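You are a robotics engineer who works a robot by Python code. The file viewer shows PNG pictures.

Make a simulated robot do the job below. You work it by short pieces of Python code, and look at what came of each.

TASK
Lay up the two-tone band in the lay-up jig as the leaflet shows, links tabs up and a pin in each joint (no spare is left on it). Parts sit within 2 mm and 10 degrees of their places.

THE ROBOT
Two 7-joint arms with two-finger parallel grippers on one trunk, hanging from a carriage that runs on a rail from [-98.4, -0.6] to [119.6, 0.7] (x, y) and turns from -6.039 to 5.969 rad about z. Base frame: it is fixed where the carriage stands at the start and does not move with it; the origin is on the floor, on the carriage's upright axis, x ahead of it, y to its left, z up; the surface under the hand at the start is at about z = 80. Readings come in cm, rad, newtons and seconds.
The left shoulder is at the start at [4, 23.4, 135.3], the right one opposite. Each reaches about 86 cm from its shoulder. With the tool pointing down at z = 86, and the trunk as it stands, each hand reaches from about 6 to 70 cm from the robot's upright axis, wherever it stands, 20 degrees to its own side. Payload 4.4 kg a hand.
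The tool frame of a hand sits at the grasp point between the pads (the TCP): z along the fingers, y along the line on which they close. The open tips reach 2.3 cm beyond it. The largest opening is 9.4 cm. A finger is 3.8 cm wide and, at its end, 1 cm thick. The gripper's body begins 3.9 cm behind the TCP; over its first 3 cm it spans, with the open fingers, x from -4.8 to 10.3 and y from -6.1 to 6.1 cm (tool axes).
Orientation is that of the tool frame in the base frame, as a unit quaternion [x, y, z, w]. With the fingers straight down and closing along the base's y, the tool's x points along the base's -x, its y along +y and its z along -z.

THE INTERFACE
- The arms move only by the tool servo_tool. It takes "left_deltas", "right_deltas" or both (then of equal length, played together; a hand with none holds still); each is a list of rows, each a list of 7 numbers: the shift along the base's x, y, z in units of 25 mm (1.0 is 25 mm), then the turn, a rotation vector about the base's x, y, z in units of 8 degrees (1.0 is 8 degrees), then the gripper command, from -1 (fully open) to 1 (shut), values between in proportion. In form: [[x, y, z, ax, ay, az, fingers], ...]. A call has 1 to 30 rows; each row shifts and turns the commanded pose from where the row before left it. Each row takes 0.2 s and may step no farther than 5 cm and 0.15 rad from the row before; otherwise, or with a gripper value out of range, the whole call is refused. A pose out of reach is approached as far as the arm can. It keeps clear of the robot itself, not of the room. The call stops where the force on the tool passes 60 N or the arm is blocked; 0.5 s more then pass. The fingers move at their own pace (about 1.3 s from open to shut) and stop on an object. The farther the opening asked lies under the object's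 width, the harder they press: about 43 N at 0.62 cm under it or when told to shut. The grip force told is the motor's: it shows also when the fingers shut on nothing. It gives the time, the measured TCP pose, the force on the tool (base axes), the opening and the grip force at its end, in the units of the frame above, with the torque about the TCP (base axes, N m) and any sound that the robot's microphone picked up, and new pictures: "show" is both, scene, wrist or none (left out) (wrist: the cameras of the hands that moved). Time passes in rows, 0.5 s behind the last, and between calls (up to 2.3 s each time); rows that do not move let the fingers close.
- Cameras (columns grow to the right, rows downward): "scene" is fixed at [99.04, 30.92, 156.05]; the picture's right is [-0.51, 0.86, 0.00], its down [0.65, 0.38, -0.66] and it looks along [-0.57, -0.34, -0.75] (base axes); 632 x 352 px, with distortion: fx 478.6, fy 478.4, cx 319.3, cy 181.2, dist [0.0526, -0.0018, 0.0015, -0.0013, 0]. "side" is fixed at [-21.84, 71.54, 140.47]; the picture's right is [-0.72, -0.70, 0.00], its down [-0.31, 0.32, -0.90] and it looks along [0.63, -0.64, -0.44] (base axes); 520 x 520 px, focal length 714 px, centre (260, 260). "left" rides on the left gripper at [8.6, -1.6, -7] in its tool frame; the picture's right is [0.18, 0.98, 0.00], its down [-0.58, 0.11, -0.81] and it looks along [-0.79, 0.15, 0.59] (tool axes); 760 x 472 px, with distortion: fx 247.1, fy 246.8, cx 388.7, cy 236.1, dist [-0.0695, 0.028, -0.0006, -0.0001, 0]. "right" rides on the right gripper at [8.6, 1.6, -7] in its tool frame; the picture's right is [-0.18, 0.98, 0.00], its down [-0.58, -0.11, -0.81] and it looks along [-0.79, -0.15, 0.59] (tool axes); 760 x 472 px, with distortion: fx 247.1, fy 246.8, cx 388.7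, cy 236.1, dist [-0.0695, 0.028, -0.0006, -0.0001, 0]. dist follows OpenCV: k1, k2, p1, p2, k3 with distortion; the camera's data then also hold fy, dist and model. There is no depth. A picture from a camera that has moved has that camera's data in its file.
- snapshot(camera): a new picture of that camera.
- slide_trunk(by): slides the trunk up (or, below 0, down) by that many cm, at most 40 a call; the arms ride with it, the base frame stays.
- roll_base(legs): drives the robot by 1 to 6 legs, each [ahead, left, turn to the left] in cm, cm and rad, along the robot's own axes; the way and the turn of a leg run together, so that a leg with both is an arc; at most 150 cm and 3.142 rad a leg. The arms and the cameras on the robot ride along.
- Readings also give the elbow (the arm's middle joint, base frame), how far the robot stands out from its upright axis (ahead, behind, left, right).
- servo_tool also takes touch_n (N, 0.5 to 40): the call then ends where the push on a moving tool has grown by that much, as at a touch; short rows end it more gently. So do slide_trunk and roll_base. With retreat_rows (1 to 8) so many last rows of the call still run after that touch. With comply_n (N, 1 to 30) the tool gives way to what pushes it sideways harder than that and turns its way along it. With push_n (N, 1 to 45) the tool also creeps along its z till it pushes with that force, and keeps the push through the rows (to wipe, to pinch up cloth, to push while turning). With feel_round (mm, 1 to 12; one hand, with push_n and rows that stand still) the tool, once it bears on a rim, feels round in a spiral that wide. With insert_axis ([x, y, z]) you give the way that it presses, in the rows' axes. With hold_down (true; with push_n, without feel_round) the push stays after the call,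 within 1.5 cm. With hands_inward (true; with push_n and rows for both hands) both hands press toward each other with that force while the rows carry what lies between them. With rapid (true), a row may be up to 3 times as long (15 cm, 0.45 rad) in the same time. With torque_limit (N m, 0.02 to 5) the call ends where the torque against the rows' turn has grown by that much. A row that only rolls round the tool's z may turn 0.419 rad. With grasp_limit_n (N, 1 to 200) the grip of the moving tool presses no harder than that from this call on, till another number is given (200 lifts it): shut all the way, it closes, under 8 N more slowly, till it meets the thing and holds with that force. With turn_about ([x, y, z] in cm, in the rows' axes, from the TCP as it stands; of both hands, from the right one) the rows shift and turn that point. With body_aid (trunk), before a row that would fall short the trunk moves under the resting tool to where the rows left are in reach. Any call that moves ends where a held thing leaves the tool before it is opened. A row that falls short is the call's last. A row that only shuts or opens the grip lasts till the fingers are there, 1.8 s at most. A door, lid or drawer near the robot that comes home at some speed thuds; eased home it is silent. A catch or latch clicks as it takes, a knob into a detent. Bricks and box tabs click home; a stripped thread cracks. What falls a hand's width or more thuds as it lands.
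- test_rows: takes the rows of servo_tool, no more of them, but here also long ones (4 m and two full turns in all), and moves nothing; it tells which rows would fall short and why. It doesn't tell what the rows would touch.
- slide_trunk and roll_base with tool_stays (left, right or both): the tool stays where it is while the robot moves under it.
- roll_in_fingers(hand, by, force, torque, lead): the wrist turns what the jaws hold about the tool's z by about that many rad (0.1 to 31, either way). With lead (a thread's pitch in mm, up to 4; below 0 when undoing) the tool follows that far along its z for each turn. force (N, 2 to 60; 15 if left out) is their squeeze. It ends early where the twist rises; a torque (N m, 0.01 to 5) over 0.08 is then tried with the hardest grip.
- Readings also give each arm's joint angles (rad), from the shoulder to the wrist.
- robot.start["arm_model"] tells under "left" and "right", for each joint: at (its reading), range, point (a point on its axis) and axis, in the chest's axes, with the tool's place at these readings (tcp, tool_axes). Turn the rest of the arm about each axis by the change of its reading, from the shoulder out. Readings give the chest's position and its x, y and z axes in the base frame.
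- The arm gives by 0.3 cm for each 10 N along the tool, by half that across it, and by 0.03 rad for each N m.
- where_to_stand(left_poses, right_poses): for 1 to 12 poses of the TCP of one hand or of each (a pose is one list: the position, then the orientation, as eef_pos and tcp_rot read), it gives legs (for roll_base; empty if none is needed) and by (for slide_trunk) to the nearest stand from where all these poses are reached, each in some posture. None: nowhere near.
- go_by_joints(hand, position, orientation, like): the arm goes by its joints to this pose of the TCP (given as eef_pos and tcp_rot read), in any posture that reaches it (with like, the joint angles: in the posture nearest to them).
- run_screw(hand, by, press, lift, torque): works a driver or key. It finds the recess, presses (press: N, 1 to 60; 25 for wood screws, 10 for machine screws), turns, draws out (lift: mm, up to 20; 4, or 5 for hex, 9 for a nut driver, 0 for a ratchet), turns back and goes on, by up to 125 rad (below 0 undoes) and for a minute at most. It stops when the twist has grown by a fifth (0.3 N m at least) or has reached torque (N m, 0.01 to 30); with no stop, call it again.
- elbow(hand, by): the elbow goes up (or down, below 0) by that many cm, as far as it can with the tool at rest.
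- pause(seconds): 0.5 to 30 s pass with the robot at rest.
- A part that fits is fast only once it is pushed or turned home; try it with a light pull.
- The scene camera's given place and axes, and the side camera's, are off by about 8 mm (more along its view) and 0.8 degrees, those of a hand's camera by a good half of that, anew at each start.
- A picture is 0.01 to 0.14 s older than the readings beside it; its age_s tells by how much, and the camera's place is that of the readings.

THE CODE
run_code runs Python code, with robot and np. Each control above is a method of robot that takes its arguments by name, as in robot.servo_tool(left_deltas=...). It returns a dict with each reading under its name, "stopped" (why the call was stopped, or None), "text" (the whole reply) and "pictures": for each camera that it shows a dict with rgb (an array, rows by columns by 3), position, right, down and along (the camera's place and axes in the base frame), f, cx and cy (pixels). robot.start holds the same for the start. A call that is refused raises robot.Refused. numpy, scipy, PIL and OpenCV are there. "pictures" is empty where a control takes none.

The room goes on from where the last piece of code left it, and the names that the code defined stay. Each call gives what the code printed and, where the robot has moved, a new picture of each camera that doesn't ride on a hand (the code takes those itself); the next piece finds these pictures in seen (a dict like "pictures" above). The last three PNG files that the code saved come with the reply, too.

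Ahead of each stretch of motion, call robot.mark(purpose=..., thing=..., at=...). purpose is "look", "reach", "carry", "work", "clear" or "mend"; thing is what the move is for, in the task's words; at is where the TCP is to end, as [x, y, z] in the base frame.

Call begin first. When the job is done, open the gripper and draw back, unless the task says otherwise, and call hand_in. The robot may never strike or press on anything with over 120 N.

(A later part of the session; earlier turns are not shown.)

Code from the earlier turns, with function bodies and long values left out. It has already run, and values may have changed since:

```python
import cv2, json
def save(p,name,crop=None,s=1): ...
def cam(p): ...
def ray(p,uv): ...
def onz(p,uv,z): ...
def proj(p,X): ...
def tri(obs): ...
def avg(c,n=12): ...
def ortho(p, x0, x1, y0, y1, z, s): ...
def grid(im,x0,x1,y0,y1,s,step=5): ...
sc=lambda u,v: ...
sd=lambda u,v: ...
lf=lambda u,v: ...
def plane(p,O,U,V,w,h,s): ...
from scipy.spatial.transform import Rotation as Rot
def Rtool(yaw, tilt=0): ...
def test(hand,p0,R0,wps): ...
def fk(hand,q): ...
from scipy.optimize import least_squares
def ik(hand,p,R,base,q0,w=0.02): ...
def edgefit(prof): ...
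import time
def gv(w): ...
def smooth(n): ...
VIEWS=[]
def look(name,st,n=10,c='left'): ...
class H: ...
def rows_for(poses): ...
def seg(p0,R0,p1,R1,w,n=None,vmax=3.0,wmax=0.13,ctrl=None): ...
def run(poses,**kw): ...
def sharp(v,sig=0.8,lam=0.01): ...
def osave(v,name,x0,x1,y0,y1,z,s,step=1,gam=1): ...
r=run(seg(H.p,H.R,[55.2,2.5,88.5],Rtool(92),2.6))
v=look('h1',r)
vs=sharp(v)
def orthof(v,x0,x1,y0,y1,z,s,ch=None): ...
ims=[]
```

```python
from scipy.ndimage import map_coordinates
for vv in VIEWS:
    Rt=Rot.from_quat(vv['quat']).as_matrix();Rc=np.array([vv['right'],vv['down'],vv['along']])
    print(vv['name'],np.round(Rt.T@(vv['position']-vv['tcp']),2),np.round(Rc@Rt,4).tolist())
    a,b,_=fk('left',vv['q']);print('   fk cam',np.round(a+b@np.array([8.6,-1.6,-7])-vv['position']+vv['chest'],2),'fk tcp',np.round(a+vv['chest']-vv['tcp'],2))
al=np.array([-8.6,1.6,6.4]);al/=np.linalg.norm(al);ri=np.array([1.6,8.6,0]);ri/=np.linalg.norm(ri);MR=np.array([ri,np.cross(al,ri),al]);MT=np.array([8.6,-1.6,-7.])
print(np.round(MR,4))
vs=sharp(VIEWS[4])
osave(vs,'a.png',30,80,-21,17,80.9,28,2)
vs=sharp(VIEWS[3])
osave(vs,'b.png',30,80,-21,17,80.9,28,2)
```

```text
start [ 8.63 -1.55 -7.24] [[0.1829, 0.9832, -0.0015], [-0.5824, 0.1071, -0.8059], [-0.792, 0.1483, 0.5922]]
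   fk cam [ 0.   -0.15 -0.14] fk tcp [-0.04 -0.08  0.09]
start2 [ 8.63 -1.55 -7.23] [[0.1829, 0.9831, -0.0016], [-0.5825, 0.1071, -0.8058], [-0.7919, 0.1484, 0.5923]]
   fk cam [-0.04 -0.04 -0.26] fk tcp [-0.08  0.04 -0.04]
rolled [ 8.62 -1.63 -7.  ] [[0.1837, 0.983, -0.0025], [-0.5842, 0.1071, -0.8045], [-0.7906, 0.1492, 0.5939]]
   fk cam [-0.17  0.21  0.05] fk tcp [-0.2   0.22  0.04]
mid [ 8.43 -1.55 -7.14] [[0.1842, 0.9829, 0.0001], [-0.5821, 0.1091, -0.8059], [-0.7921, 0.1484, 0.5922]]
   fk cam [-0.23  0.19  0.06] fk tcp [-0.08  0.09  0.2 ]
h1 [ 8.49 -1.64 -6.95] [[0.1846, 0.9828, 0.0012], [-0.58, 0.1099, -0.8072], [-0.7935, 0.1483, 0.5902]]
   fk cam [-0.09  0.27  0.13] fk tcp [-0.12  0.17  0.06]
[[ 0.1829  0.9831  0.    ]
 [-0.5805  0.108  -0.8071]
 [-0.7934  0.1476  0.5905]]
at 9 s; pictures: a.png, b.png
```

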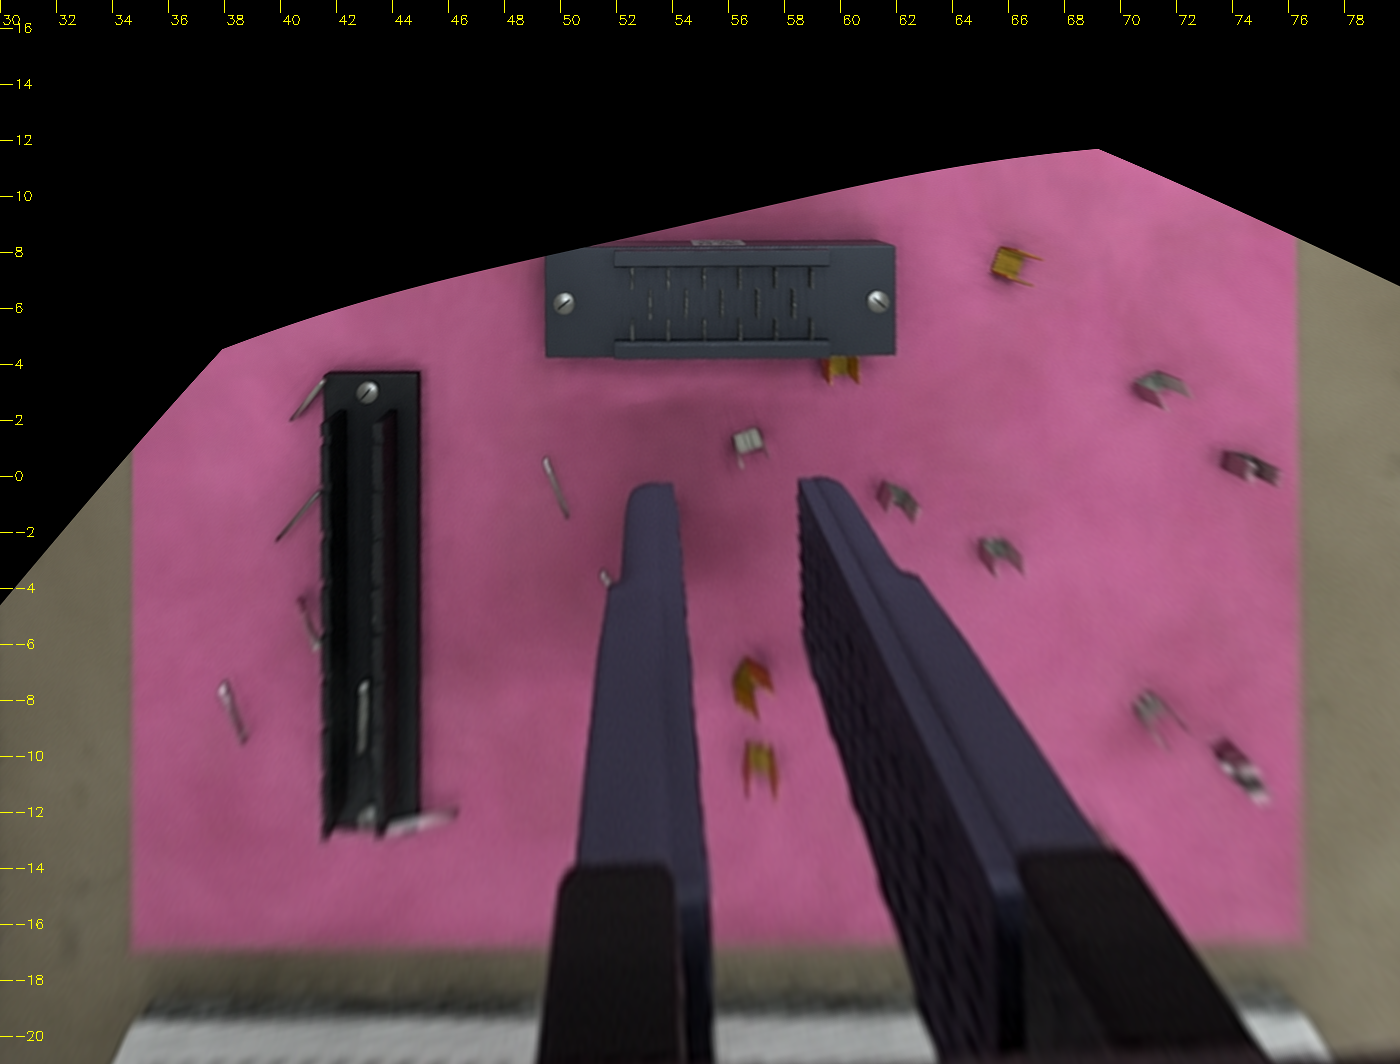

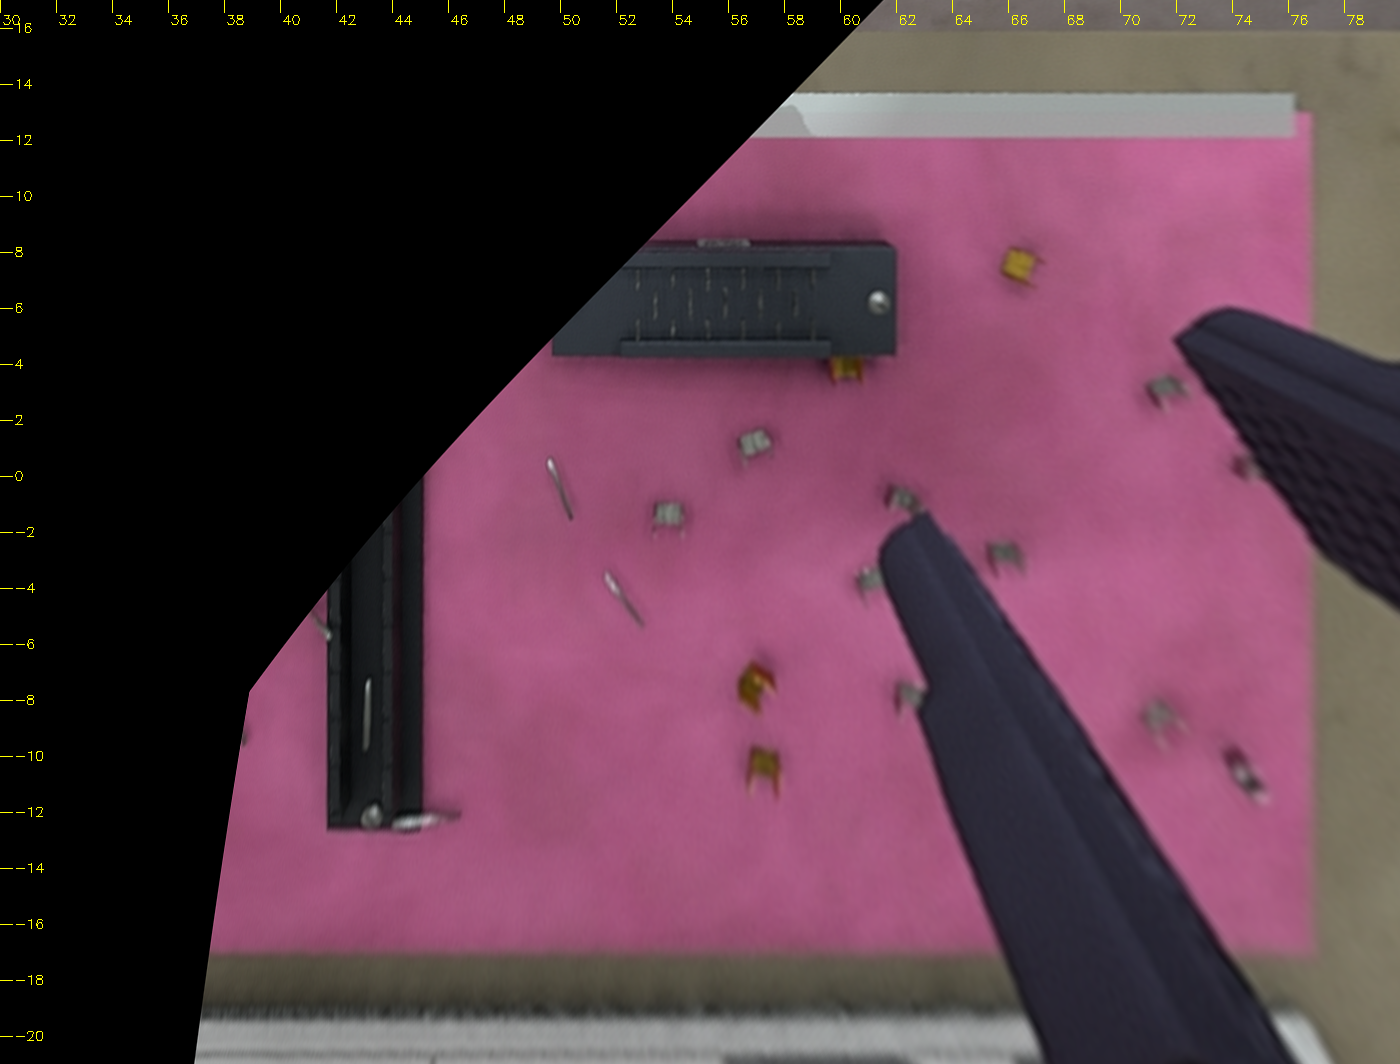

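```python
KL,DL,_,_=cam(VIEWS[0])
def undist(uv):
    return cv2.undistortPointsIter(np.array(uv,float).reshape(-1,1,2),KL,DL,None,None,(3,50,1e-10)).reshape(-1,2)
def pix(Xc):
    x=Xc[:,0]/Xc[:,2];y=Xc[:,1]/Xc[:,2];r2=x*x+y*y;D=DL
    k=1+D[0]*r2+D[1]*r2**2
    return np.c_[KL[0,0]*(x*k+2*D[2]*x*y+D[3]*(r2+2*x*x))+KL[0,2],KL[1,1]*(y*k+D[2]*(r2+2*y*y)+2*D[3]*x*y)+KL[1,2]]
def rv(a): return cv2.Rodrigues(np.array(a,float))[0]
def ortn(R):
    u,s,vt=np.linalg.svd(R);return u@vt
def toolpose(v,d=None):
    # tool pose implied by the reported camera pose (+ per-view correction d: shift, turn in base axes)
    Rc=ortn(np.array([v['right'],v['down'],v['along']])) if 'raw' not in v else v['raw'][0]
    C=np.array(v['position']) if 'raw' not in v else v['raw'][1]
    Rt=Rc.T@MR;p=C-Rt@MT
    if d is not None: p=p+d[:3];Rt=rv(d[3:])@Rt
    return p,Rt
def mount(he): return MT+he[:3],rv(he[3:])@MR
def campose(v,he,d=None):
    p,Rt=toolpose(v,d);t,R=mount(he)
    return p+Rt@t,R@Rt.T
def setcam(v,C,R):
    q=dict(v)
    if 'raw' not in q: q['raw']=(ortn(np.array([v['right'],v['down'],v['along']])),np.array(v['position']))
    q['position']=C;q['right'],q['down'],q['along']=R;return q
G=dict(zm=80.9,mx0=34.7,mx1=76.7,my0=-17.,ys=12.1,psi=0.,jx=55.5,jy=6.68,jpsi=0.,ja=5.62,jb=1.76,jz=82.3,pitch=1.15,rz=0.1,rx=43.3,ry=-4.3,rpsi=0.,ra=1.7,rb=8.1,rh=0.3,
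       pw=1.9,pg=0.0,pz=2.3)
def loc(cx,cy,ps,pts):
    pts=np.array(pts,float);c,s=np.cos(ps),np.sin(ps)
    return np.c_[cx+c*pts[:,0]-s*pts[:,1],cy+s*pts[:,0]+c*pts[:,1],pts[:,2]]
def edges(g):
    E={}
    M=lambda *p:loc(55,0,g['psi'],[(x-55,y,z) for x,y,z in p])
    zm=g['zm']
    E['mx0']=M((g['mx0'],-16,zm),(g['mx0'],11,zm));E['mx1']=M((g['mx1'],-16,zm),(g['mx1'],11,zm))
    E['my0']=M((36,g['my0'],zm),(75.5,g['my0'],zm));E['ys']=M((36,g['ys'],zm),(75,g['ys'],zm))
    J=lambda *p:loc(g['jx'],g['jy'],g['jpsi'],p);a,b=g['ja'],g['jb']
    for n,z in [('t',g['jz']),('b',zm)]:
        E['jx0'+n]=J((-a,-1.5,z),(-a,1.5,z));E['jx1'+n]=J((a,-1.5,z),(a,1.5,z))
        E['jy1'+n]=J((-5.3,b,z),(-1.2,b,z));E['jy1c'+n]=J((1.2,b,z),(5.3,b,z))
        E['jy0'+n]=J((-5.3,-b,z),(-3.9,-b,z));E['jy0c'+n]=J((4.7,-b,z),(5.35,-b,z))
    z=g['jz']+g['rz']
    for i in range(6):
        x=(i-2.5)*g['pitch'];E['ribf%d'%i]=J((x,.62,z),(x,1.05,z));E['ribb%d'%i]=J((x,-1.05,z),(x,-.62,z))
    for i in range(5):
        x=(i-2)*g['pitch'];E['ribm%d'%i]=J((x,-.33,z),(x,.33,z))
    Rk=lambda *p:loc(g['rx'],g['ry'],g['rpsi'],p);a,b=g['ra'],g['rb']
    for n,z in [('t',zm+g['rh']),('b',zm)]:
        E['rx1'+n]=Rk((a,-7,z),(a,7.7,z));E['ry1'+n]=Rk((-1.2,b,z),(1.4,b,z))
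    return E
def visible(n,g,C):
    if n[0]=='j' or n[:2] in('rx','ry'):
        key=n[:3];out={'jx0':C[0]<g['jx']-g['ja'],'jx1':C[0]>g['jx']+g['ja'],'jy0':C[1]<g['jy']-g['jb'],'jy1':C[1]>g['jy']+g['jb'],'rx1':C[0]>g['rx']+g['ra'],'ry1':C[1]>g['ry']+g['rb']}[key]
        return out==(n[-1]=='b')
    return True
def gripmask(v,he,pad=5):
    t,R=mount(he);m=np.zeros((472,760),np.uint8);w=v['w']/2
    for s in(-1,1):
        for (y1,z0,z1) in [(1.05,2.35,.3),(1.45,.3,-3),(2.2,-2.5,-4)]:
            X=np.array([[x,s*y,z] for x in(-2,2) for y in(w-.05,w+y1) for z in(z0,z1)])
            cv2.fillConvexPoly(m,cv2.convexHull(pix((X-t)@R.T).astype(np.int32)),1)
    cv2.fillConvexPoly(m,np.array([[224,277],[556,300],[610,472],[150,472]],np.int32),1)
    return cv2.dilate(m,np.ones((2*pad+1,2*pad+1),np.uint8))
def measure(v,g,he,d,rng=3.,ribs=True):
    C,R=campose(v,he,d);f=v['fl'].astype(np.float32);Y=f@np.array([.299,.587,.114],np.float32);PK=(f[...,0]-f[...,1])/(Y+20);m=gripmask(v,he);obs={}
    ts=np.arange(-rng-3,rng+3.01,.25)
    for n,(A,B) in edges(g).items():
        if not visible(n,g,C): continue
        rib=n[:3]=='rib'
        if rib and (not ribs or np.linalg.norm(A-C)>19): continue
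        s=np.linspace(0,1,400)[:,None];Xc=(A+(B-A)*s-C)@R.T
        ok=(Xc[:,2]>1)&(np.hypot(Xc[:,0],Xc[:,1])<1.9*Xc[:,2])
        if ok.sum()<5: continue
        uv=pix(Xc[ok]);dl=np.r_[0,np.cumsum(np.linalg.norm(np.diff(uv,axis=0),axis=1))];tg=np.gradient(uv,axis=0);tg/=np.linalg.norm(tg,axis=1,keepdims=True)
        idx=np.unique(np.searchsorted(dl,np.arange(0,dl[-1],2. if n[0] in 'jr' else 6.)));pts=[]
        for i in idx:
            u=uv[i];nn=np.array([-tg[i,1],tg[i,0]])
            if not(6<u[0]<753 and 6<u[1]<465) or m[int(u[1]),int(u[0])]: continue
            pp=u+ts[:,None]*nn
            pr=np.mean([map_coordinates(Y if (n[0]!='m') else PK,(pp+k*tg[i]).T[::-1],order=1,mode='nearest') for k in(-1,0,1)],0)
            if rib:
                q=pr-np.median(pr);c=np.convolve(q,np.exp(-.5*(np.arange(-8,9)/3.)**2),'same');j=12+np.argmax(c[12:-12])
                if q[j]<4 or j in(12,len(ts)-13): continue
                off=ts[j]+.25*.5*(c[j-1]-c[j+1])/(c[j-1]-2*c[j]+c[j+1])
            else:
                pk=map_coordinates(PK,pp[[0,-1]].T[::-1],order=1,mode='nearest')
                if pk.max()<.35 or abs(pk[0]-pk[1])<.2: continue
                gr=np.gradient(pr);gr*=np.sign(pr[-1]-pr[0]);j=12+np.argmax(gr[12:-12])
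                if j in(12,len(ts)-13): continue
                lo,hi=pr[j-10:j-7].mean(),pr[j+8:j+11].mean()
                if abs(hi-lo)<(.15 if n[0]=='m' else 15): continue
                z=(pr[j-6:j+7]-lo)/(hi-lo)
                if not(z[0]<.5<z[-1]): continue
                off=np.interp(.5,np.maximum.accumulate(z),ts[j-6:j+7])
            pts.append(u+off*nn)
        if len(pts)>=2: obs[n]=np.c_[undist(pts),np.ones(len(pts))]
    return obs
def eres(obs,E,C,R):
    out={}
    for n,x in obs.items():
        A,B=E[n];l=np.cross(R@(A-C),R@(B-C));out[n]=247*(x@l)/np.hypot(l[0],l[1])
    return out
FING=[(9.4,1,-1,285.7,154.3),(9.4,-1,-1,295.4,208.6),(4.0,1,-1,348.9,162.8),(2.6,1,-1,364.7,164.9),(9.4,1,1,491.8,185.4),(9.4,-1,1,461.8,228.9),(4.0,1,1,439.4,177.1),(4.0,-1,1,417.7,225.2),(2.6,1,1,425.6,174.6),(2.6,-1,1,406.3,222.1)]
def fres(g,he):
    t,R=mount(he);F=np.array(FING);X=np.c_[F[:,1]*g['pw'],F[:,2]*(F[:,0]/2+g['pg']),np.full(len(F),g['pz'])]
    return (pix((X-t)@R.T)-F[:,3:])*np.where(F[:,1]>0,1,.3)[:,None]
HE=np.zeros(6)
def ba(vs,free,st=.06,sr=.002,rng=3.,verbose=True):
    global HE
    for v in vs:
        v.setdefault('d',np.zeros(6))
        if rng: v['obs']=measure(v,G,HE,v['d'],rng)
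    def un(x):
        g=dict(G);g.update(zip(free,x[6:6+len(free)]));return g,x[:6],x[6+len(free):].reshape(-1,6)
    def f(x):
        g,he,ds=un(x);E=edges(g);o=[he[:3]/.5,he[3:]/.01,fres(g,he).ravel()/.3,[(g['rz']-.1)/.05,(g['pw']-1.9)/.1,g['pg']/.03]]
        for v,d in zip(vs,ds):
            C,R=campose(v,he,d);o+=[d[:3]/st,d[3:]/sr]
            for n,e in eres(v['obs'],E,C,R).items():
                e=e/.3;e=np.sign(e)*np.sqrt(2*np.log1p(e*e/2));o.append(e*min(1,np.sqrt((2 if n[:3]=='rib' else 8)/len(e))))
        return np.concatenate(o)
    s=least_squares(f,np.r_[HE,[G[k] for k in free],np.concatenate([v['d'] for v in vs])],x_scale='jac',max_nfev=40)
    g,HE,ds=un(s.x);G.update(g);sd=np.sqrt(np.diag(np.linalg.pinv(s.jac.T@s.jac)))
    for v,d in zip(vs,ds): v['d']=d
    if verbose:
        print('HE',np.round(HE,4),np.round(sd[:6],4));print({k:(round(float(G[k]),3),round(float(e),3)) for k,e in zip(free,sd[6:])})
        for v in vs:
            rs=eres(v['obs'],edges(G),*campose(v,HE,v['d']));print(v['name'],np.round(v['d'],3),'rms',round(float(np.median(np.abs(np.concatenate(list(rs.values()))))),2),{n:(len(e),round(float(np.median(e)),2)) for n,e in rs.items() if n[:3]!='rib'} if verbose>1 else '')
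        print('fing',np.round(fres(G,HE),2).tolist())
FREE=[k for k in G if k!='pz']
vs=[VIEWS[0]]+VIEWS[2:]
ba(vs,FREE,rng=5,verbose=0);ba(vs,FREE,rng=4,verbose=0);ba(vs,FREE,rng=2,verbose=2)
```

```text
code15:124: RuntimeWarning: invalid value encountered in sqrt
  g,HE,ds=un(s.x);G.update(g);sd=np.sqrt(np.diag(np.linalg.pinv(s.jac.T@s.jac)))
HE [ 0.2191 -0.0666  0.2959 -0.0009 -0.0039 -0.0003] [0.0364 0.0254 0.0307 0.0015 0.002  0.0013]
{'zm': (80.111, 0.094), 'mx0': (34.22, 0.093), 'mx1': (77.242, 0.097), 'my0': (-17.365, 0.121), 'ys': (12.323, 0.046), 'psi': (0.005, 0.002), 'jx': (55.653, 0.045), 'jy': (6.676, 0.051), 'jpsi': (0.007, 0.002), 'ja': (6.106, 0.031), 'jb': (1.944, 0.017), 'jz': (81.03, 0.102), 'pitch': (1.228, 0.007), 'rz': (0.364, 0.033), 'rx': (-115666007.527, 0.0), 'ry': (-73647176.524, 0.0), 'rpsi': (25883682.561, nan), 'ra': (15919153.58, 0.0), 'rb': (-3694049.326, nan), 'rh': (-94673961.707, nan), 'pw': (1.795, 0.02), 'pg': (0.102, 0.01)}
start [-0.017 -0.112 -0.062  0.     0.001 -0.001] rms 0.13 {'mx1': (9, -0.07), 'my0': (32, 0.12), 'ys': (30, 0.11), 'jx1t': (10, -0.03), 'jy0t': (6, 0.17), 'jy0ct': (2, -0.14), 'jx0b': (12, 0.02), 'jy1b': (16, -0.25), 'jy1cb': (13, -0.16)}
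rolled [-0.     0.019  0.045 -0.001 -0.    -0.001] rms 0.07 {'mx1': (34, -0.04), 'my0': (7, -0.02), 'ys': (12, 0.05)}
mid [ 0.015  0.074  0.022 -0.     0.     0.001] rms 0.08 {'mx1': (16, -0.0), 'my0': (52, -0.02), 'ys': (30, -0.05), 'jx1t': (16, 0.05), 'jy0t': (13, -0.04), 'jy1b': (8, 0.04), 'jy1cb': (27, 0.08)}
h1 [ 0.002  0.018 -0.006  0.    -0.002 -0.001] rms 0.13 {'mx0': (39, 0.01), 'mx1': (49, 0.14), 'my0': (21, -0.07), 'jx0t': (36, -0.27), 'jx1t': (32, -0.42), 'jy0t': (14, 0.05), 'jy0ct': (4, -0.12), 'jy1b': (16, -0.01), 'jy1cb': (39, 0.0)}
fing [[0.2, -0.14], [-0.11, 0.34], [-0.01, 0.25], [-0.02, 0.45], [0.11, -0.22], [-0.09, 0.18], [0.16, -0.34], [0.14, -0.28], [-0.4, -0.09], [0.04, 0.23]]
at 9 s; pictures: none, as the robot has not moved
```

```python
G.update(rx=43.2,ry=-4.3,rpsi=0.,ra=1.75,rb=8.2,rh=0.3)
G['jz']=81.3;G['jc']=0.25;G['rz']=.1
_e0=edges
def edges(g):
    E=_e0(g)
    for n in E:
        if n[0]=='j' and n[-1]=='t': E[n]=E[n]-np.array([0,0,g['jc']])
    return E
FREE=[k for k in G if k not in('pz','rx','ry','rpsi','ra','rb','rh','rz')]
_vis=visible
def visible(n,g,C): return n[:2] not in('rx','ry') and _vis(n,g,C)
ba(vs,FREE,rng=2,verbose=0);ba(vs,FREE,rng=2,verbose=1)
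def cal(v,sh=True):
    q=setcam(v,*campose(v,HE,v.get('d')))
    return sharp(q) if sh else q
osave(cal(VIEWS[4]),'a.png',48.5,62.5,3.5,9.5,G['jz'],110,1,0.6)
a=grid(ortho(cal(VIEWS[4]),52,60,-3,3,G['zm']+.05,90),52,60,-3,3,90,1);b=grid(ortho(cal(VIEWS[3]),52,60,-3,3,G['zm']+.05,90),52,60,-3,3,90,1)
save(np.hstack([a,b]),'b.png')
```

```text
HE [ 2.034e-01 -4.480e-02  2.925e-01 -2.100e-03 -2.500e-03  2.000e-04] [0.0364 0.0256 0.0307 0.0015 0.002  0.0013]
{'zm': (80.078, 0.094), 'mx0': (34.112, 0.093), 'mx1': (77.206, 0.097), 'my0': (-17.445, 0.122), 'ys': (12.294, 0.047), 'psi': (0.005, 0.002), 'jx': (55.636, 0.045), 'jy': (6.641, 0.051), 'jpsi': (0.006, 0.002), 'ja': (6.116, 0.031), 'jb': (1.952, 0.017), 'jz': (81.418, 0.104), 'pitch': (1.217, 0.007), 'pw': (1.79, 0.02), 'pg': (0.099, 0.01), 'jc': (0.437, 0.035)}
start [-0.017 -0.094 -0.053  0.001  0.001 -0.001] rms 0.12 
rolled [-0.005  0.029  0.044 -0.    -0.    -0.001] rms 0.06 
mid [ 0.013  0.061  0.012 -0.001  0.     0.001] rms 0.07 
h1 [ 0.009  0.004 -0.002 -0.    -0.001 -0.001] rms 0.08 
fing [[0.2, -0.16], [-0.1, 0.31], [-0.02, 0.24], [-0.02, 0.45], [0.17, -0.19], [-0.05, 0.19], [0.13, -0.34], [0.15, -0.28], [-0.45, -0.09], [0.05, 0.23]]
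at 9 s; pictures: a.png, b.png
```

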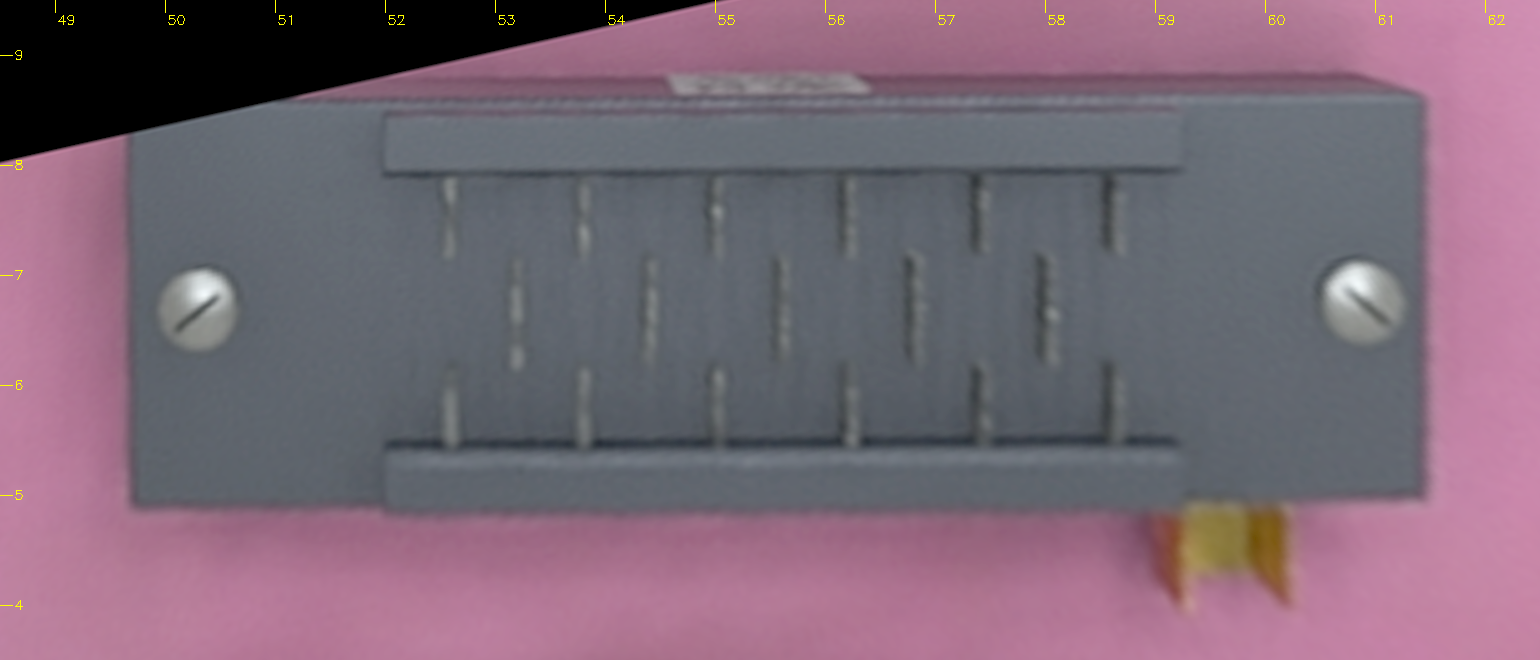

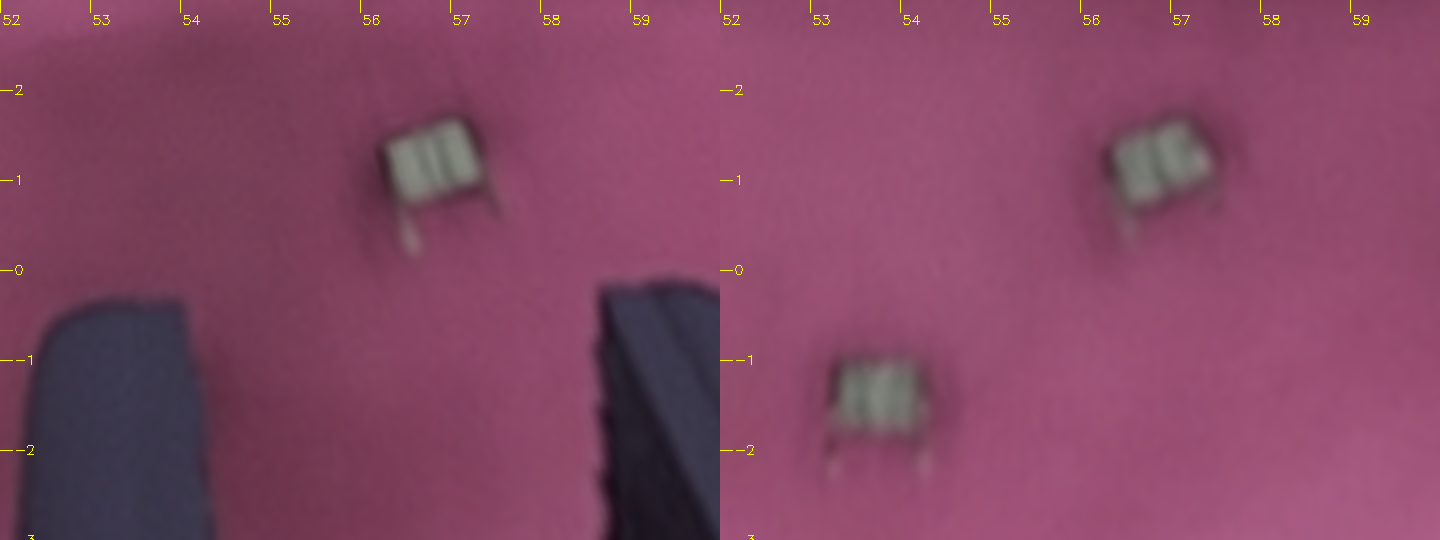

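```python
SS=4
_rs=np.random.RandomState(0)
_RAY={}
def roi_rays(box):
    box=tuple(int(b) for b in box)
    if box not in _RAY:
        u0,v0,u1,v1=box
        U,V=np.meshgrid(u0-.5+(np.arange((u1-u0)*SS)+.5)/SS,v0-.5+(np.arange((v1-v0)*SS)+.5)/SS)
        U=U+(_rs.rand(*U.shape)-.5)/SS;V=V+(_rs.rand(*U.shape)-.5)/SS
        n=undist(np.c_[U.ravel(),V.ravel()]);
        if len(_RAY)>40:_RAY.clear()
        _RAY[box]=(np.c_[n,np.ones(len(n))].astype(np.float32),U.shape)
    return _RAY[box]
def cast(box,C,R,boxes):
    # boxes: (centre, Rmat, half, tag). returns label image, names
    n,sh=roi_rays(box);best=np.full(len(n),1e9,np.float32);lab=np.zeros(len(n),np.int16);names={}
    for c,Rb,h,tag in boxes:
        o=(Rb.T@(C-c)).astype(np.float32);d=n@(R@Rb).astype(np.float32);h=np.array(h,np.float32)
        inv=1/d;ta=(-np.sign(d)*h-o)*inv;tb=(np.sign(d)*h-o)*inv
        t0=np.maximum(np.maximum(ta[:,0],ta[:,1]),ta[:,2]);t1=np.minimum(np.minimum(tb[:,0],tb[:,1]),tb[:,2])
        hit=np.nonzero((t0<t1)&(t0>0)&(t0<best))[0]
        if len(hit)==0: continue
        ax=ta[hit].argmax(1);best[hit]=t0[hit]
        ids=np.array([names.setdefault(tag(a,o[a]>0) if callable(tag) else (tag,a),len(names)+1) for a in range(3)],np.int16)
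        lab[hit]=ids[ax]
    return lab.reshape(sh),names
def cover(m,sig=.72):
    a=cv2.GaussianBlur(m.astype(np.float32),(0,0),sig*SS,borderType=cv2.BORDER_REPLICATE)
    return a.reshape(a.shape[0]//SS,SS,a.shape[1]//SS,SS).mean((1,3))
DIM={'s':dict(L=1.08,W=.72,Hh=.7,t=.07,tb=.07),'g':dict(L=1.08,W=.95,Hh=.7,t=.07,tb=.07)}
def linkboxes(o,Rl,dm,k=''):
    L,W,Hh,t,tb=[dm[x] for x in('L','W','Hh','t','tb')]
    B=[(o+Rl@np.array([0,0,tb/2]),Rl,(L/2-t,W/2,tb/2),lambda a,s:(k,'edge') if a==1 else (k,'base',a))]
    for s in(-1,1): B.append((o+Rl@np.array([s*(L-t)/2,0,Hh/2]),Rl,(t/2,W/2,Hh/2),lambda a,sg,s=s:(k,'edge') if a==1 else (k,'top') if a==2 else (k,'tab',s)))
    return B
def Rz(deg): return rv([0,0,np.radians(deg)])
def boxfor(C,R,boxes,pad=7):
    X=np.concatenate([c+(np.array([[a,b,d] for a in(-1,1) for b in(-1,1) for d in(-1,1)])*h)@Rb.T for c,Rb,h,_ in boxes]);uv=pix((X-C)@R.T)
    return (max(0,int(uv[:,0].min())-pad),max(0,int(uv[:,1].min())-pad),min(760,int(uv[:,0].max())+pad+2),min(472,int(uv[:,1].max())+pad+2))
YCC=np.array([[.299,.587,.114],[-.169,-.331,.5],[.5,-.419,-.081]],np.float32)
def photores(v,box,C,R,boxes,wt,ao=None,ret=False,grad=True):
    lab,names=cast(box,C,R,boxes);im=v['fl'][box[1]:box[3],box[0]:box[2]].astype(np.float32)@YCC.T
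    h,w=im.shape[:2];yy,xx=np.meshgrid(np.linspace(-1,1,h),np.linspace(-1,1,w),indexing='ij')
    cv_=[cover(lab==i) for i in names.values()];bg=cover(lab==0)
    B=[bg,bg*xx,bg*yy,bg*xx*xx,bg*yy*yy,bg*xx*yy];lam=[1e-4]*6
    if ao is not None:
        l2,_=cast(box,C,R,ao);a=cover(l2>0)
        for s in(1.5,4): B.append(bg*cv2.GaussianBlur(a,(0,0),s));lam.append(1e-3)
    for c in cv_:
        B.append(c);lam.append(2e-3)
        if grad and c.sum()>25:
            for q in(xx,yy): B.append(c*(q-(c*q).sum()/c.sum()));lam.append(.05)
    mu=(im*wt[...,None]).sum((0,1))/wt.sum();res=[];mod=[]
    for ch,ex in[((0,),0),((1,2),.8)]:
        A=np.stack([(cv2.GaussianBlur(b.astype(np.float32),(0,0),ex,borderType=cv2.BORDER_REPLICATE) if ex else b).ravel() for b in B],1).astype(np.float64);y=(im-mu)[...,ch].reshape(h*w,-1);W=wt.ravel()[:,None]
        co=np.linalg.solve((A*W).T@A+np.diag(lam),(A*W).T@y);m=A@co;res.append(((m-y)*np.sqrt(W)).ravel());mod.append(m)
    if ret: return np.clip((np.hstack(mod).reshape(h,w,3)+mu)@np.linalg.inv(YCC).T,0,255).astype(np.uint8)
    return np.concatenate(res)
def gn(f,x0,steps,it=15,tol=.05):
    x=np.array(x0,float);steps=np.array(steps,float);r=f(x);c=r@r;mu=1e-3
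    for k in range(it):
        J=np.stack([(f(x+e)-f(x-e))/2 for e in np.diag(steps)],1);A=J.T@J;g=J.T@r;ok=False
        for _ in range(5):
            d=-np.linalg.solve(A+mu*np.diag(np.diag(A))+1e-9*np.eye(len(x)),g);d*=min(1,6/np.abs(d).max());r2=f(x+d*steps)
            if r2@r2<c:
                r3=f(x+2*d*steps)
                if r3@r3<r2@r2: d=2*d;r2=r3
                x=x+d*steps;r=r2;c=r@r;mu/=3;ok=True;break
            mu=mu*10+.01
        if not ok or np.abs(d).max()<tol: break
    return x,np.sqrt(c/len(r))
def wire(im,box,s,C,R,boxes,col=(0,255,0)):
    for c,Rb,h,_ in boxes:
        S=np.array([[a,b,d] for a in(-1,1) for b in(-1,1) for d in(-1,1)]);uv=(pix((c+(S*h)@Rb.T-C)@R.T)-np.array(box[:2])+.5)*s-.5
        for i in range(8):
            for j in range(i):
                if np.abs(S[i]-S[j]).sum()==2: cv2.line(im,tuple(np.round(uv[i]*16).astype(int).tolist()),tuple(np.round(uv[j]*16).astype(int).tolist()),col,1,cv2.LINE_AA,4)
    return im
def crop(v,box,s,gam=.75):
    if 'sh' not in v: v['sh']=sharp(v)['rgb']
    im=v['sh'][box[1]:box[3],box[0]:box[2]]
    return cv2.resize((255*(im/255.)**gam).astype(np.uint8),None,fx=s,fy=s,interpolation=cv2.INTER_CUBIC)
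def tile(ims,name,ncol=99):
    rows=[]
    for i in range(0,len(ims),ncol):
        g=ims[i:i+ncol];h=max(a.shape[0] for a in g);rows.append(np.hstack([np.pad(a,((0,h-a.shape[0]),(0,4),(0,0))) for a in g]))
    w=max(a.shape[1] for a in rows);save(np.vstack([np.pad(a,((0,4),(0,w-a.shape[1]),(0,0))) for a in rows]),name)
def matlink(x,dm):
    o=np.array([x[0],x[1],G['zm']]);Rl=Rz(x[2])
    return linkboxes(o,Rl,dm),[(o,Rl,(dm['L']/2,dm['W']/2,.001),'ao')]
def prep(v,x,dm,pad=7):
    C,R=campose(v,HE,v.get('d'));box=boxfor(C,R,matlink(x,dm)[0],pad);wt=1.-gripmask(v,HE,2)[box[1]:box[3],box[0]:box[2]]
    return v,box,C,R,wt
ims=[]
for kind,x0,vv in [('g',[66.2,7.8,-15],[3,4]),('s',[56.85,1.2,20],[3,4])]:
    pr=[prep(VIEWS[i],x0,DIM[kind]) for i in vv]
    def f(x):
        dm=dict(L=x[3],W=x[4],Hh=x[5],t=x[6],tb=x[6])
        o=[]
        for k,(v,box,C,R,wt) in enumerate(pr):
            b,ao=matlink(x[:3]+(np.r_[x[7:9],0] if k==0 else 0),dm);o.append(photores(v,box,C,R,b,wt,ao))
        return np.concatenate(o)
    d=DIM[kind];t0=time.time();x,e=gn(f,x0+[d['L'],d['W'],d['Hh'],d['t'],0,0],[.015,.015,1.5,.02,.02,.02,.01,.015,.015],20);print(kind,np.round(x,3),e,time.time()-t0)
    dm=dict(L=x[3],W=x[4],Hh=x[5],t=x[6],tb=x[6]);v,box,C,R,wt=pr[1];b,ao=matlink(x[:3],dm)
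    ims+=[crop(v,box,9),wire(crop(v,box,9),box,9,C,R,b),cv2.resize(photores(v,box,C,R,b,wt,ao,True),None,fx=9,fy=9,interpolation=cv2.INTER_CUBIC)]
tile(ims,'a.png',3)
```

```text
code17:20: RuntimeWarning: divide by zero encountered in divide
  inv=1/d;ta=(-np.sign(d)*h-o)*inv;tb=(np.sign(d)*h-o)*inv
g [ 6.6495e+01  7.6750e+00 -3.9210e+00  9.5800e-01  1.1390e+00  4.6800e-01
  7.0000e-03  2.3000e-02 -1.1300e-01] 3.621944906858075 11.29184341430664
s [ 5.6806e+01  1.2330e+00  2.1274e+01  1.0760e+00  6.7900e-01  8.3000e-01
  7.9000e-02  6.6000e-02 -2.9000e-02] 2.1634132572108506 2.820356845855713
at 9 s; pictures: a.png
```

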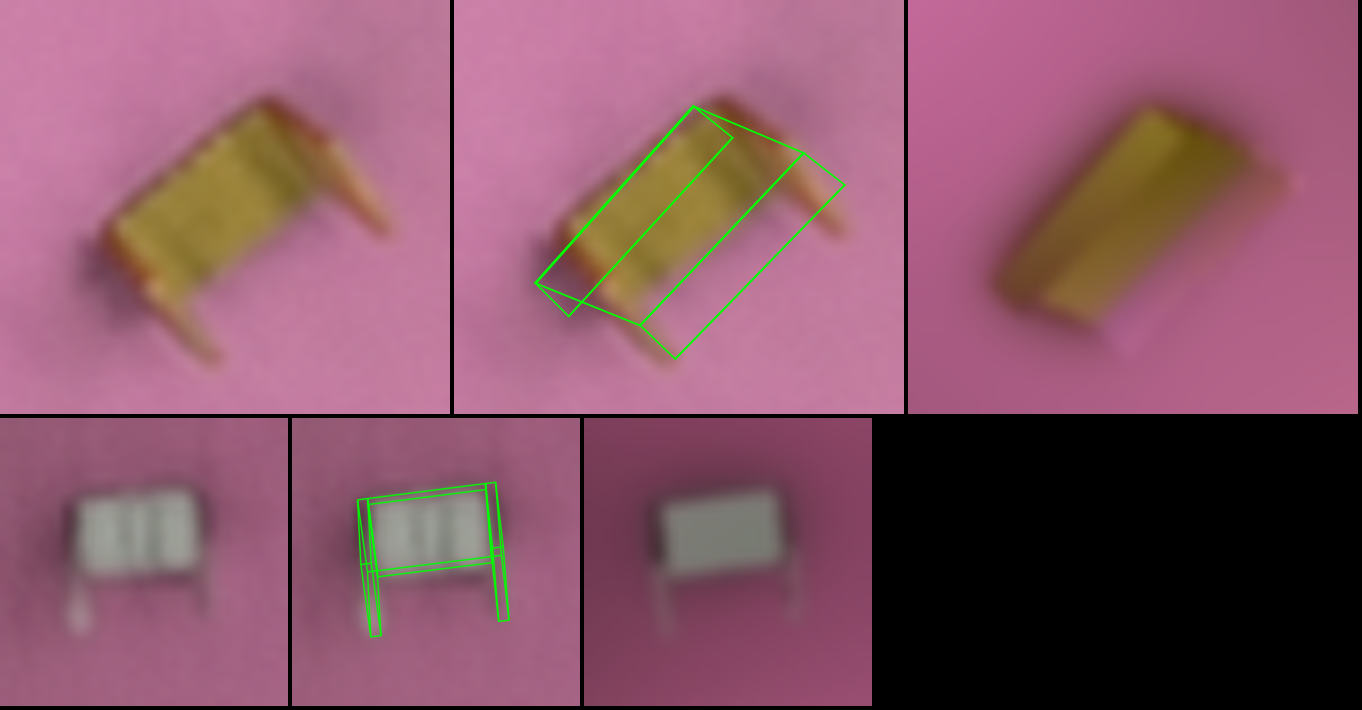

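```python
import warnings;warnings.filterwarnings('ignore')
DIM['s'].update(L=1.08,W=.69,Hh=.8,t=.07,tb=.07);DIM['g'].update(L=1.08,W=.95,Hh=.8,t=.07,tb=.07)
def fitmat(vl,x0,kind,search=True):
    dm=DIM[kind];x=np.array(x0,float)
    for rep in range(2):
        pr=[prep(v,x,dm) for v in vl]
        def f(x):
            b,ao=matlink(x,dm);return np.concatenate([photores(v,box,C,R,b,wt,ao,grad=rep>0) for v,box,C,R,wt in pr])
        if search and rep==0:
            c=[gn(f,[x[0],x[1],a],[.03,.03,3],6) for a in np.arange(0,180,22.5)];x=min(c,key=lambda a:a[1])[0]
        x,e=gn(f,x,[.015,.015,1.5])
    x[2]=(x[2]+90)%180-90
    return x,e
def showmat(v,x,kind,S=220,w=True):
    v,box,C,R,wt=prep(v,x,DIM[kind]);s=S/max(box[2]-box[0],box[3]-box[1]);im=crop(v,box,s)
    return wire(im,box,s,C,R,matlink(x,DIM[kind])[0]) if w else im
def toz(v,xy,z0,z1):
    C=v['position'];return (C+(np.r_[xy,z0]-C)*(z1-C[2])/(z0-C[2]))
m=VIEWS[3];mc=cal(m,False)
def frommid(x,y): return onz(mc,proj(m,[x,y,80.9]),G['zm']+.1)[0][:2]
LK={'s1':('s',(53.9,-1.3),[3]),'s2':('s',(56.9,1.2),[3,4]),'s3':('s',(62.2,-.7),[4]),'s4':('s',(65.8,-2.7),[3,4]),'s5':('s',(71.5,3.2),[3,4]),'s6':('s',(71.3,-8.5),[3,4]),'s7':('s',(74.4,-10.4),[3,4]),'s8':('s',(74.5,.45),[4]),
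 'g1':('g',(66.35,7.6),[3,4]),'g2':('g',(56.9,-7.4),[3,4]),'g3':('g',(57.25,-10.3),[3,4])}
LP={};ims=[]
for n,(k,xy,vv) in LK.items():
    x,e=fitmat([VIEWS[i] for i in vv],list(frommid(*xy))+[0],k);LP[n]=x;print(n,np.round(x,2),round(e,2));ims.append(showmat(VIEWS[vv[-1]],x,k))
tile(ims,'a.png',6)
for kind,ns in [('g',['g1','g2','g3']),('s',['s2','s4','s5'])]:
  for n in ns:
    pr=[prep(VIEWS[i],LP[n],DIM[kind]) for i in LK[n][2]]
    def f(x):
        dm=dict(L=x[3],W=x[4],Hh=x[5],t=.07,tb=.07);o=[]
        for k,(v,box,C,R,wt) in enumerate(pr):
            b,ao=matlink(x[:3]+(np.r_[x[6:8],0] if k==0 else 0),dm);o.append(photores(v,box,C,R,b,wt,ao))
        return np.concatenate(o)
    d=DIM[kind];x,e=gn(f,list(LP[n])+[d['L'],d['W'],d['Hh'],0,0],[.015,.015,1.5,.02,.02,.02,.015,.015],20);print(n,np.round(x,3).tolist(),e)
```

```text
s1 [53.76 -1.41 -2.53] 1.7
s2 [56.82  1.23 16.52] 2.23
s3 [ 62.07  -0.74 -20.  ] 1.32
s4 [65.84 -2.81  3.86] 1.57
s5 [71.61  3.27 24.61] 1.8
s6 [71.57 -8.73 47.3 ] 4.07
s7 [ 74.4  -10.31 -63.23] 2.99
s8 [74.77  0.48 -9.17] 3.08
g1 [66.41  7.71 70.35] 3.17
g2 [56.92 -7.33 53.48] 4.56
g3 [ 57.17 -10.47  -9.87] 3.47
g1 [66.414, 7.707, 67.567, 1.125, 0.867, 0.673, 0.053, 0.002] 3.0219039907884193
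g2 [56.903, -7.31, 55.371, 1.202, 0.889, 0.846, 0.059, -0.029] 4.4294984965366515
g3 [57.164, -10.451, -10.594, 1.08, 0.904, 0.751, 0.013, -0.036] 3.4644086306923048
s2 [56.812, 1.224, 16.91, 1.076, 0.695, 0.803, 0.012, -0.008] 2.2349297117140754
s4 [65.859, -2.844, 4.152, 1.112, 0.679, 0.772, 0.01, 0.086] 1.5378694875492778
s5 [71.646, 3.275, 20.436, 1.196, 0.627, 0.77, -0.014, -0.077] 1.6652296067501673
at 9 s; pictures: a.png
```

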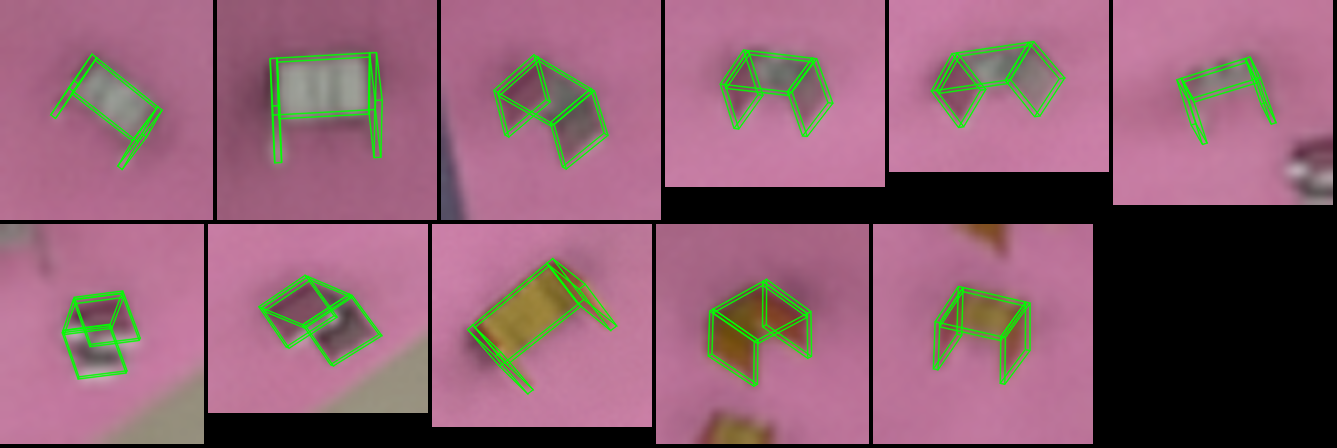

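```python
DIM['s'].update(L=1.09,W=.69,Hh=.77);DIM['g'].update(L=1.09,W=.9,Hh=.77)
GP=np.array([1.25,0,2.3]);TILT=2.0
def tcp_for(gp,R): return np.array(gp,float)-R.apply(GP)
def locate(v,st=.08,sr=.002,rng=(4,2)):
    v.setdefault('d',np.zeros(6));E=edges(G)
    for g_ in rng:
        v['obs']=measure(v,G,HE,v['d'],g_)
        def f(d):
            o=[d[:3]/st,d[3:]/sr]
            for n,e in eres(v['obs'],E,*campose(v,HE,d)).items():
                e=e/.3;e=np.sign(e)*np.sqrt(2*np.log1p(e*e/2));o.append(e*min(1,np.sqrt((2 if n[:3]=='rib' else 8)/len(e))))
            return np.concatenate(o)
        s=least_squares(f,v['d'],x_scale=[.1]*3+[.003]*3);v['d']=s.x
    v['sdd']=np.sqrt(np.diag(np.linalg.inv(s.jac.T@s.jac)))
    return v
def see(name,n=10,pr=True):
    v=look(name,H.st,n);v['cmd']=(H.p.copy(),H.R);locate(v);H.v=v
    p,Rt=toolpose(v,v['d'])
    if pr: print(name,'d',np.round(v['d'],3).tolist(),'sd',np.round(v['sdd'][:3],3).tolist(),'est-cmd',np.round(p-H.p,3).tolist(),np.round(np.degrees((Rot.from_matrix(Rt)*H.R.inv()).as_rotvec()),2).tolist(),'GP',np.round(p+Rt@GP,3).tolist(),'n',len(v['obs']))
    return v
x=LP['s1'];R1=Rtool(90+x[2],TILT);p1=tcp_for([x[0],x[1],G['zm']+1.3],R1)+[.05,.03,.08]
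robot.mark(purpose='reach',thing='first steel link',at=[float(a) for a in p1])
r=run(seg(H.p,H.R,p1,R1,1.9,vmax=2,ctrl=[p1+[0,.5,2]]))
v=see('s1_hover')
x,e=fitmat([v],LP['s1'],'s',False);print(x,e)
tile([crop(v,(250,20,520,240),4),showmat(v,x,'s',400)],'a.png')
```

```text
t 10.1 stop None cmd [53.76 -2.55 83.8 ] read [53.55, -2.52, 83.67] rot err [ 0.29 -0.29 -0.06] w 1.89 gf 0.1 F [-0.1, 0.4, -0.4]
s1_hover d [0.103, -0.071, 0.036, -0.002, -0.001, 0.002] sd [0.053, 0.06, 0.01] est-cmd [0.105, -0.013, -0.079] [0.23, -0.15, 0.05] GP [53.918, -1.387, 81.384] n 3
[53.79560662 -1.34214927 -3.23873767] 2.2828106861055026
at 10 s; pictures: scene, side, a.png
```

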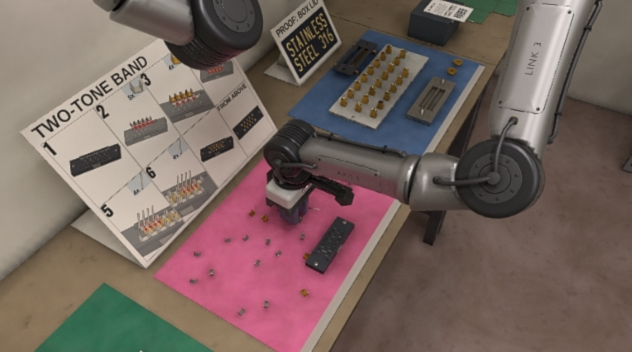

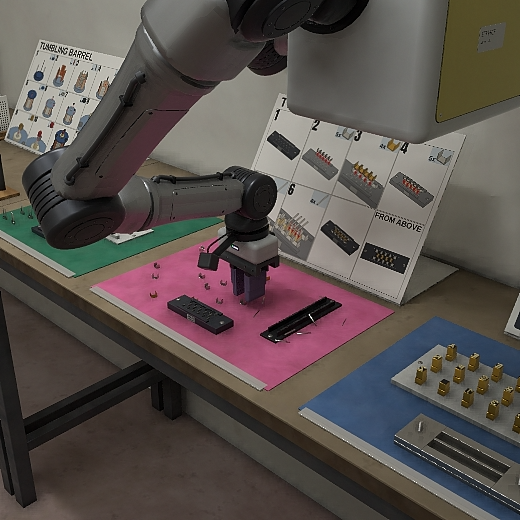

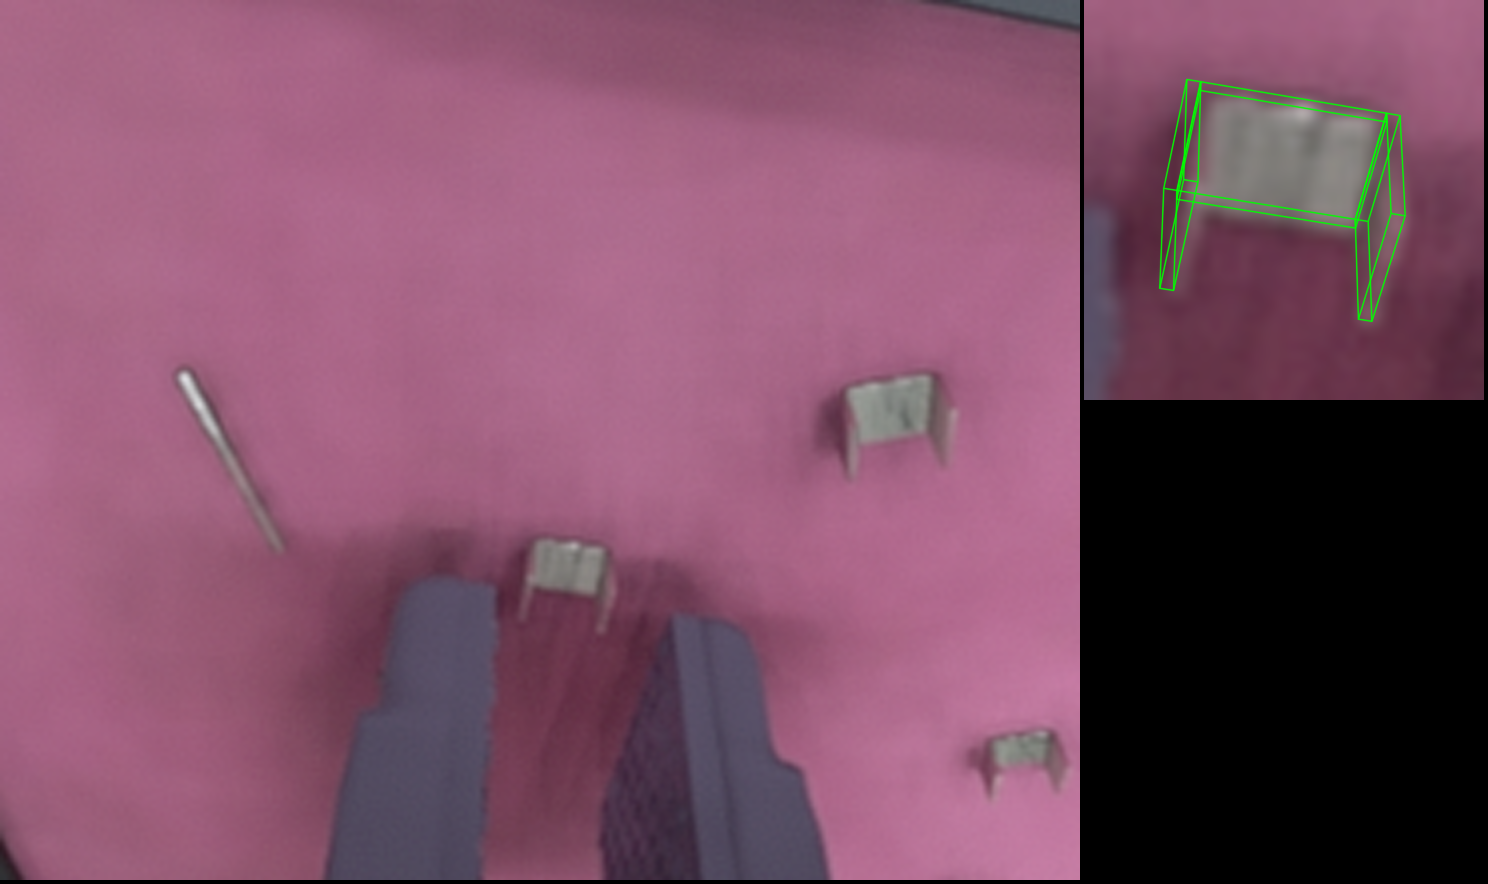

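```python
def est(v=None):
    v=v or H.v
    return toolpose(v,v['d'])
def cmd_for(gp,Rdes,v=None,pt=None):
    # command pose that brings tool point pt to gp with orientation Rdes, from the offset seen in view v
    v=v or H.v;pt=GP if pt is None else pt
    p,Rt=est(v);pc,Rc=v['cmd']
    dR=Rdes*Rot.from_matrix(Rt).inv()
    return pc+(np.array(gp)-Rdes.apply(pt))-p,dR*Rc
LP['s1']=x
p1,R1=cmd_for([x[0],x[1],G['zm']+.54],Rtool(90+x[2],TILT))
robot.mark(purpose='reach',thing='first steel link',at=[float(a) for a in p1])
r=run(seg(H.p,H.R,p1,R1,1.9,n=3))
v=see('s1_down')
x,e=fitmat([v],LP['s1'],'s',False);print(x,e)
print(fitmat([v],LP['s2'],'s',False),fitmat([VIEWS[-2]],LP['s2'],'s',False))
tile([crop(v,(330,110,450,230),6),showmat(v,x,'s',400)],'a.png')
```

```text
t 11.0 stop None cmd [53.62 -2.5  83.04] read [53.59, -2.46, 82.89] rot err [0.05 0.04 0.05] w 1.89 gf 0.0 F [-0.3, -0.9, -0.3]
s1_down d [0.041, -0.047, -0.11, -0.001, 0.0, 0.001] sd [0.016, 0.058, 0.007] est-cmd [-0.016, -0.042, -0.111] [0.19, 0.07, 0.24] GP [53.661, -1.372, 80.585] n 4
[53.7087806  -1.35085138 -1.02510838] 2.578700746073036
(array([56.81884252,  1.24769513, 18.55929027]), np.float64(3.2771351580444272)) (array([56.93139814,  1.23894697, 17.81873377]), np.float64(3.17898751268955))
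at 11 s; pictures: scene, side, a.png
```

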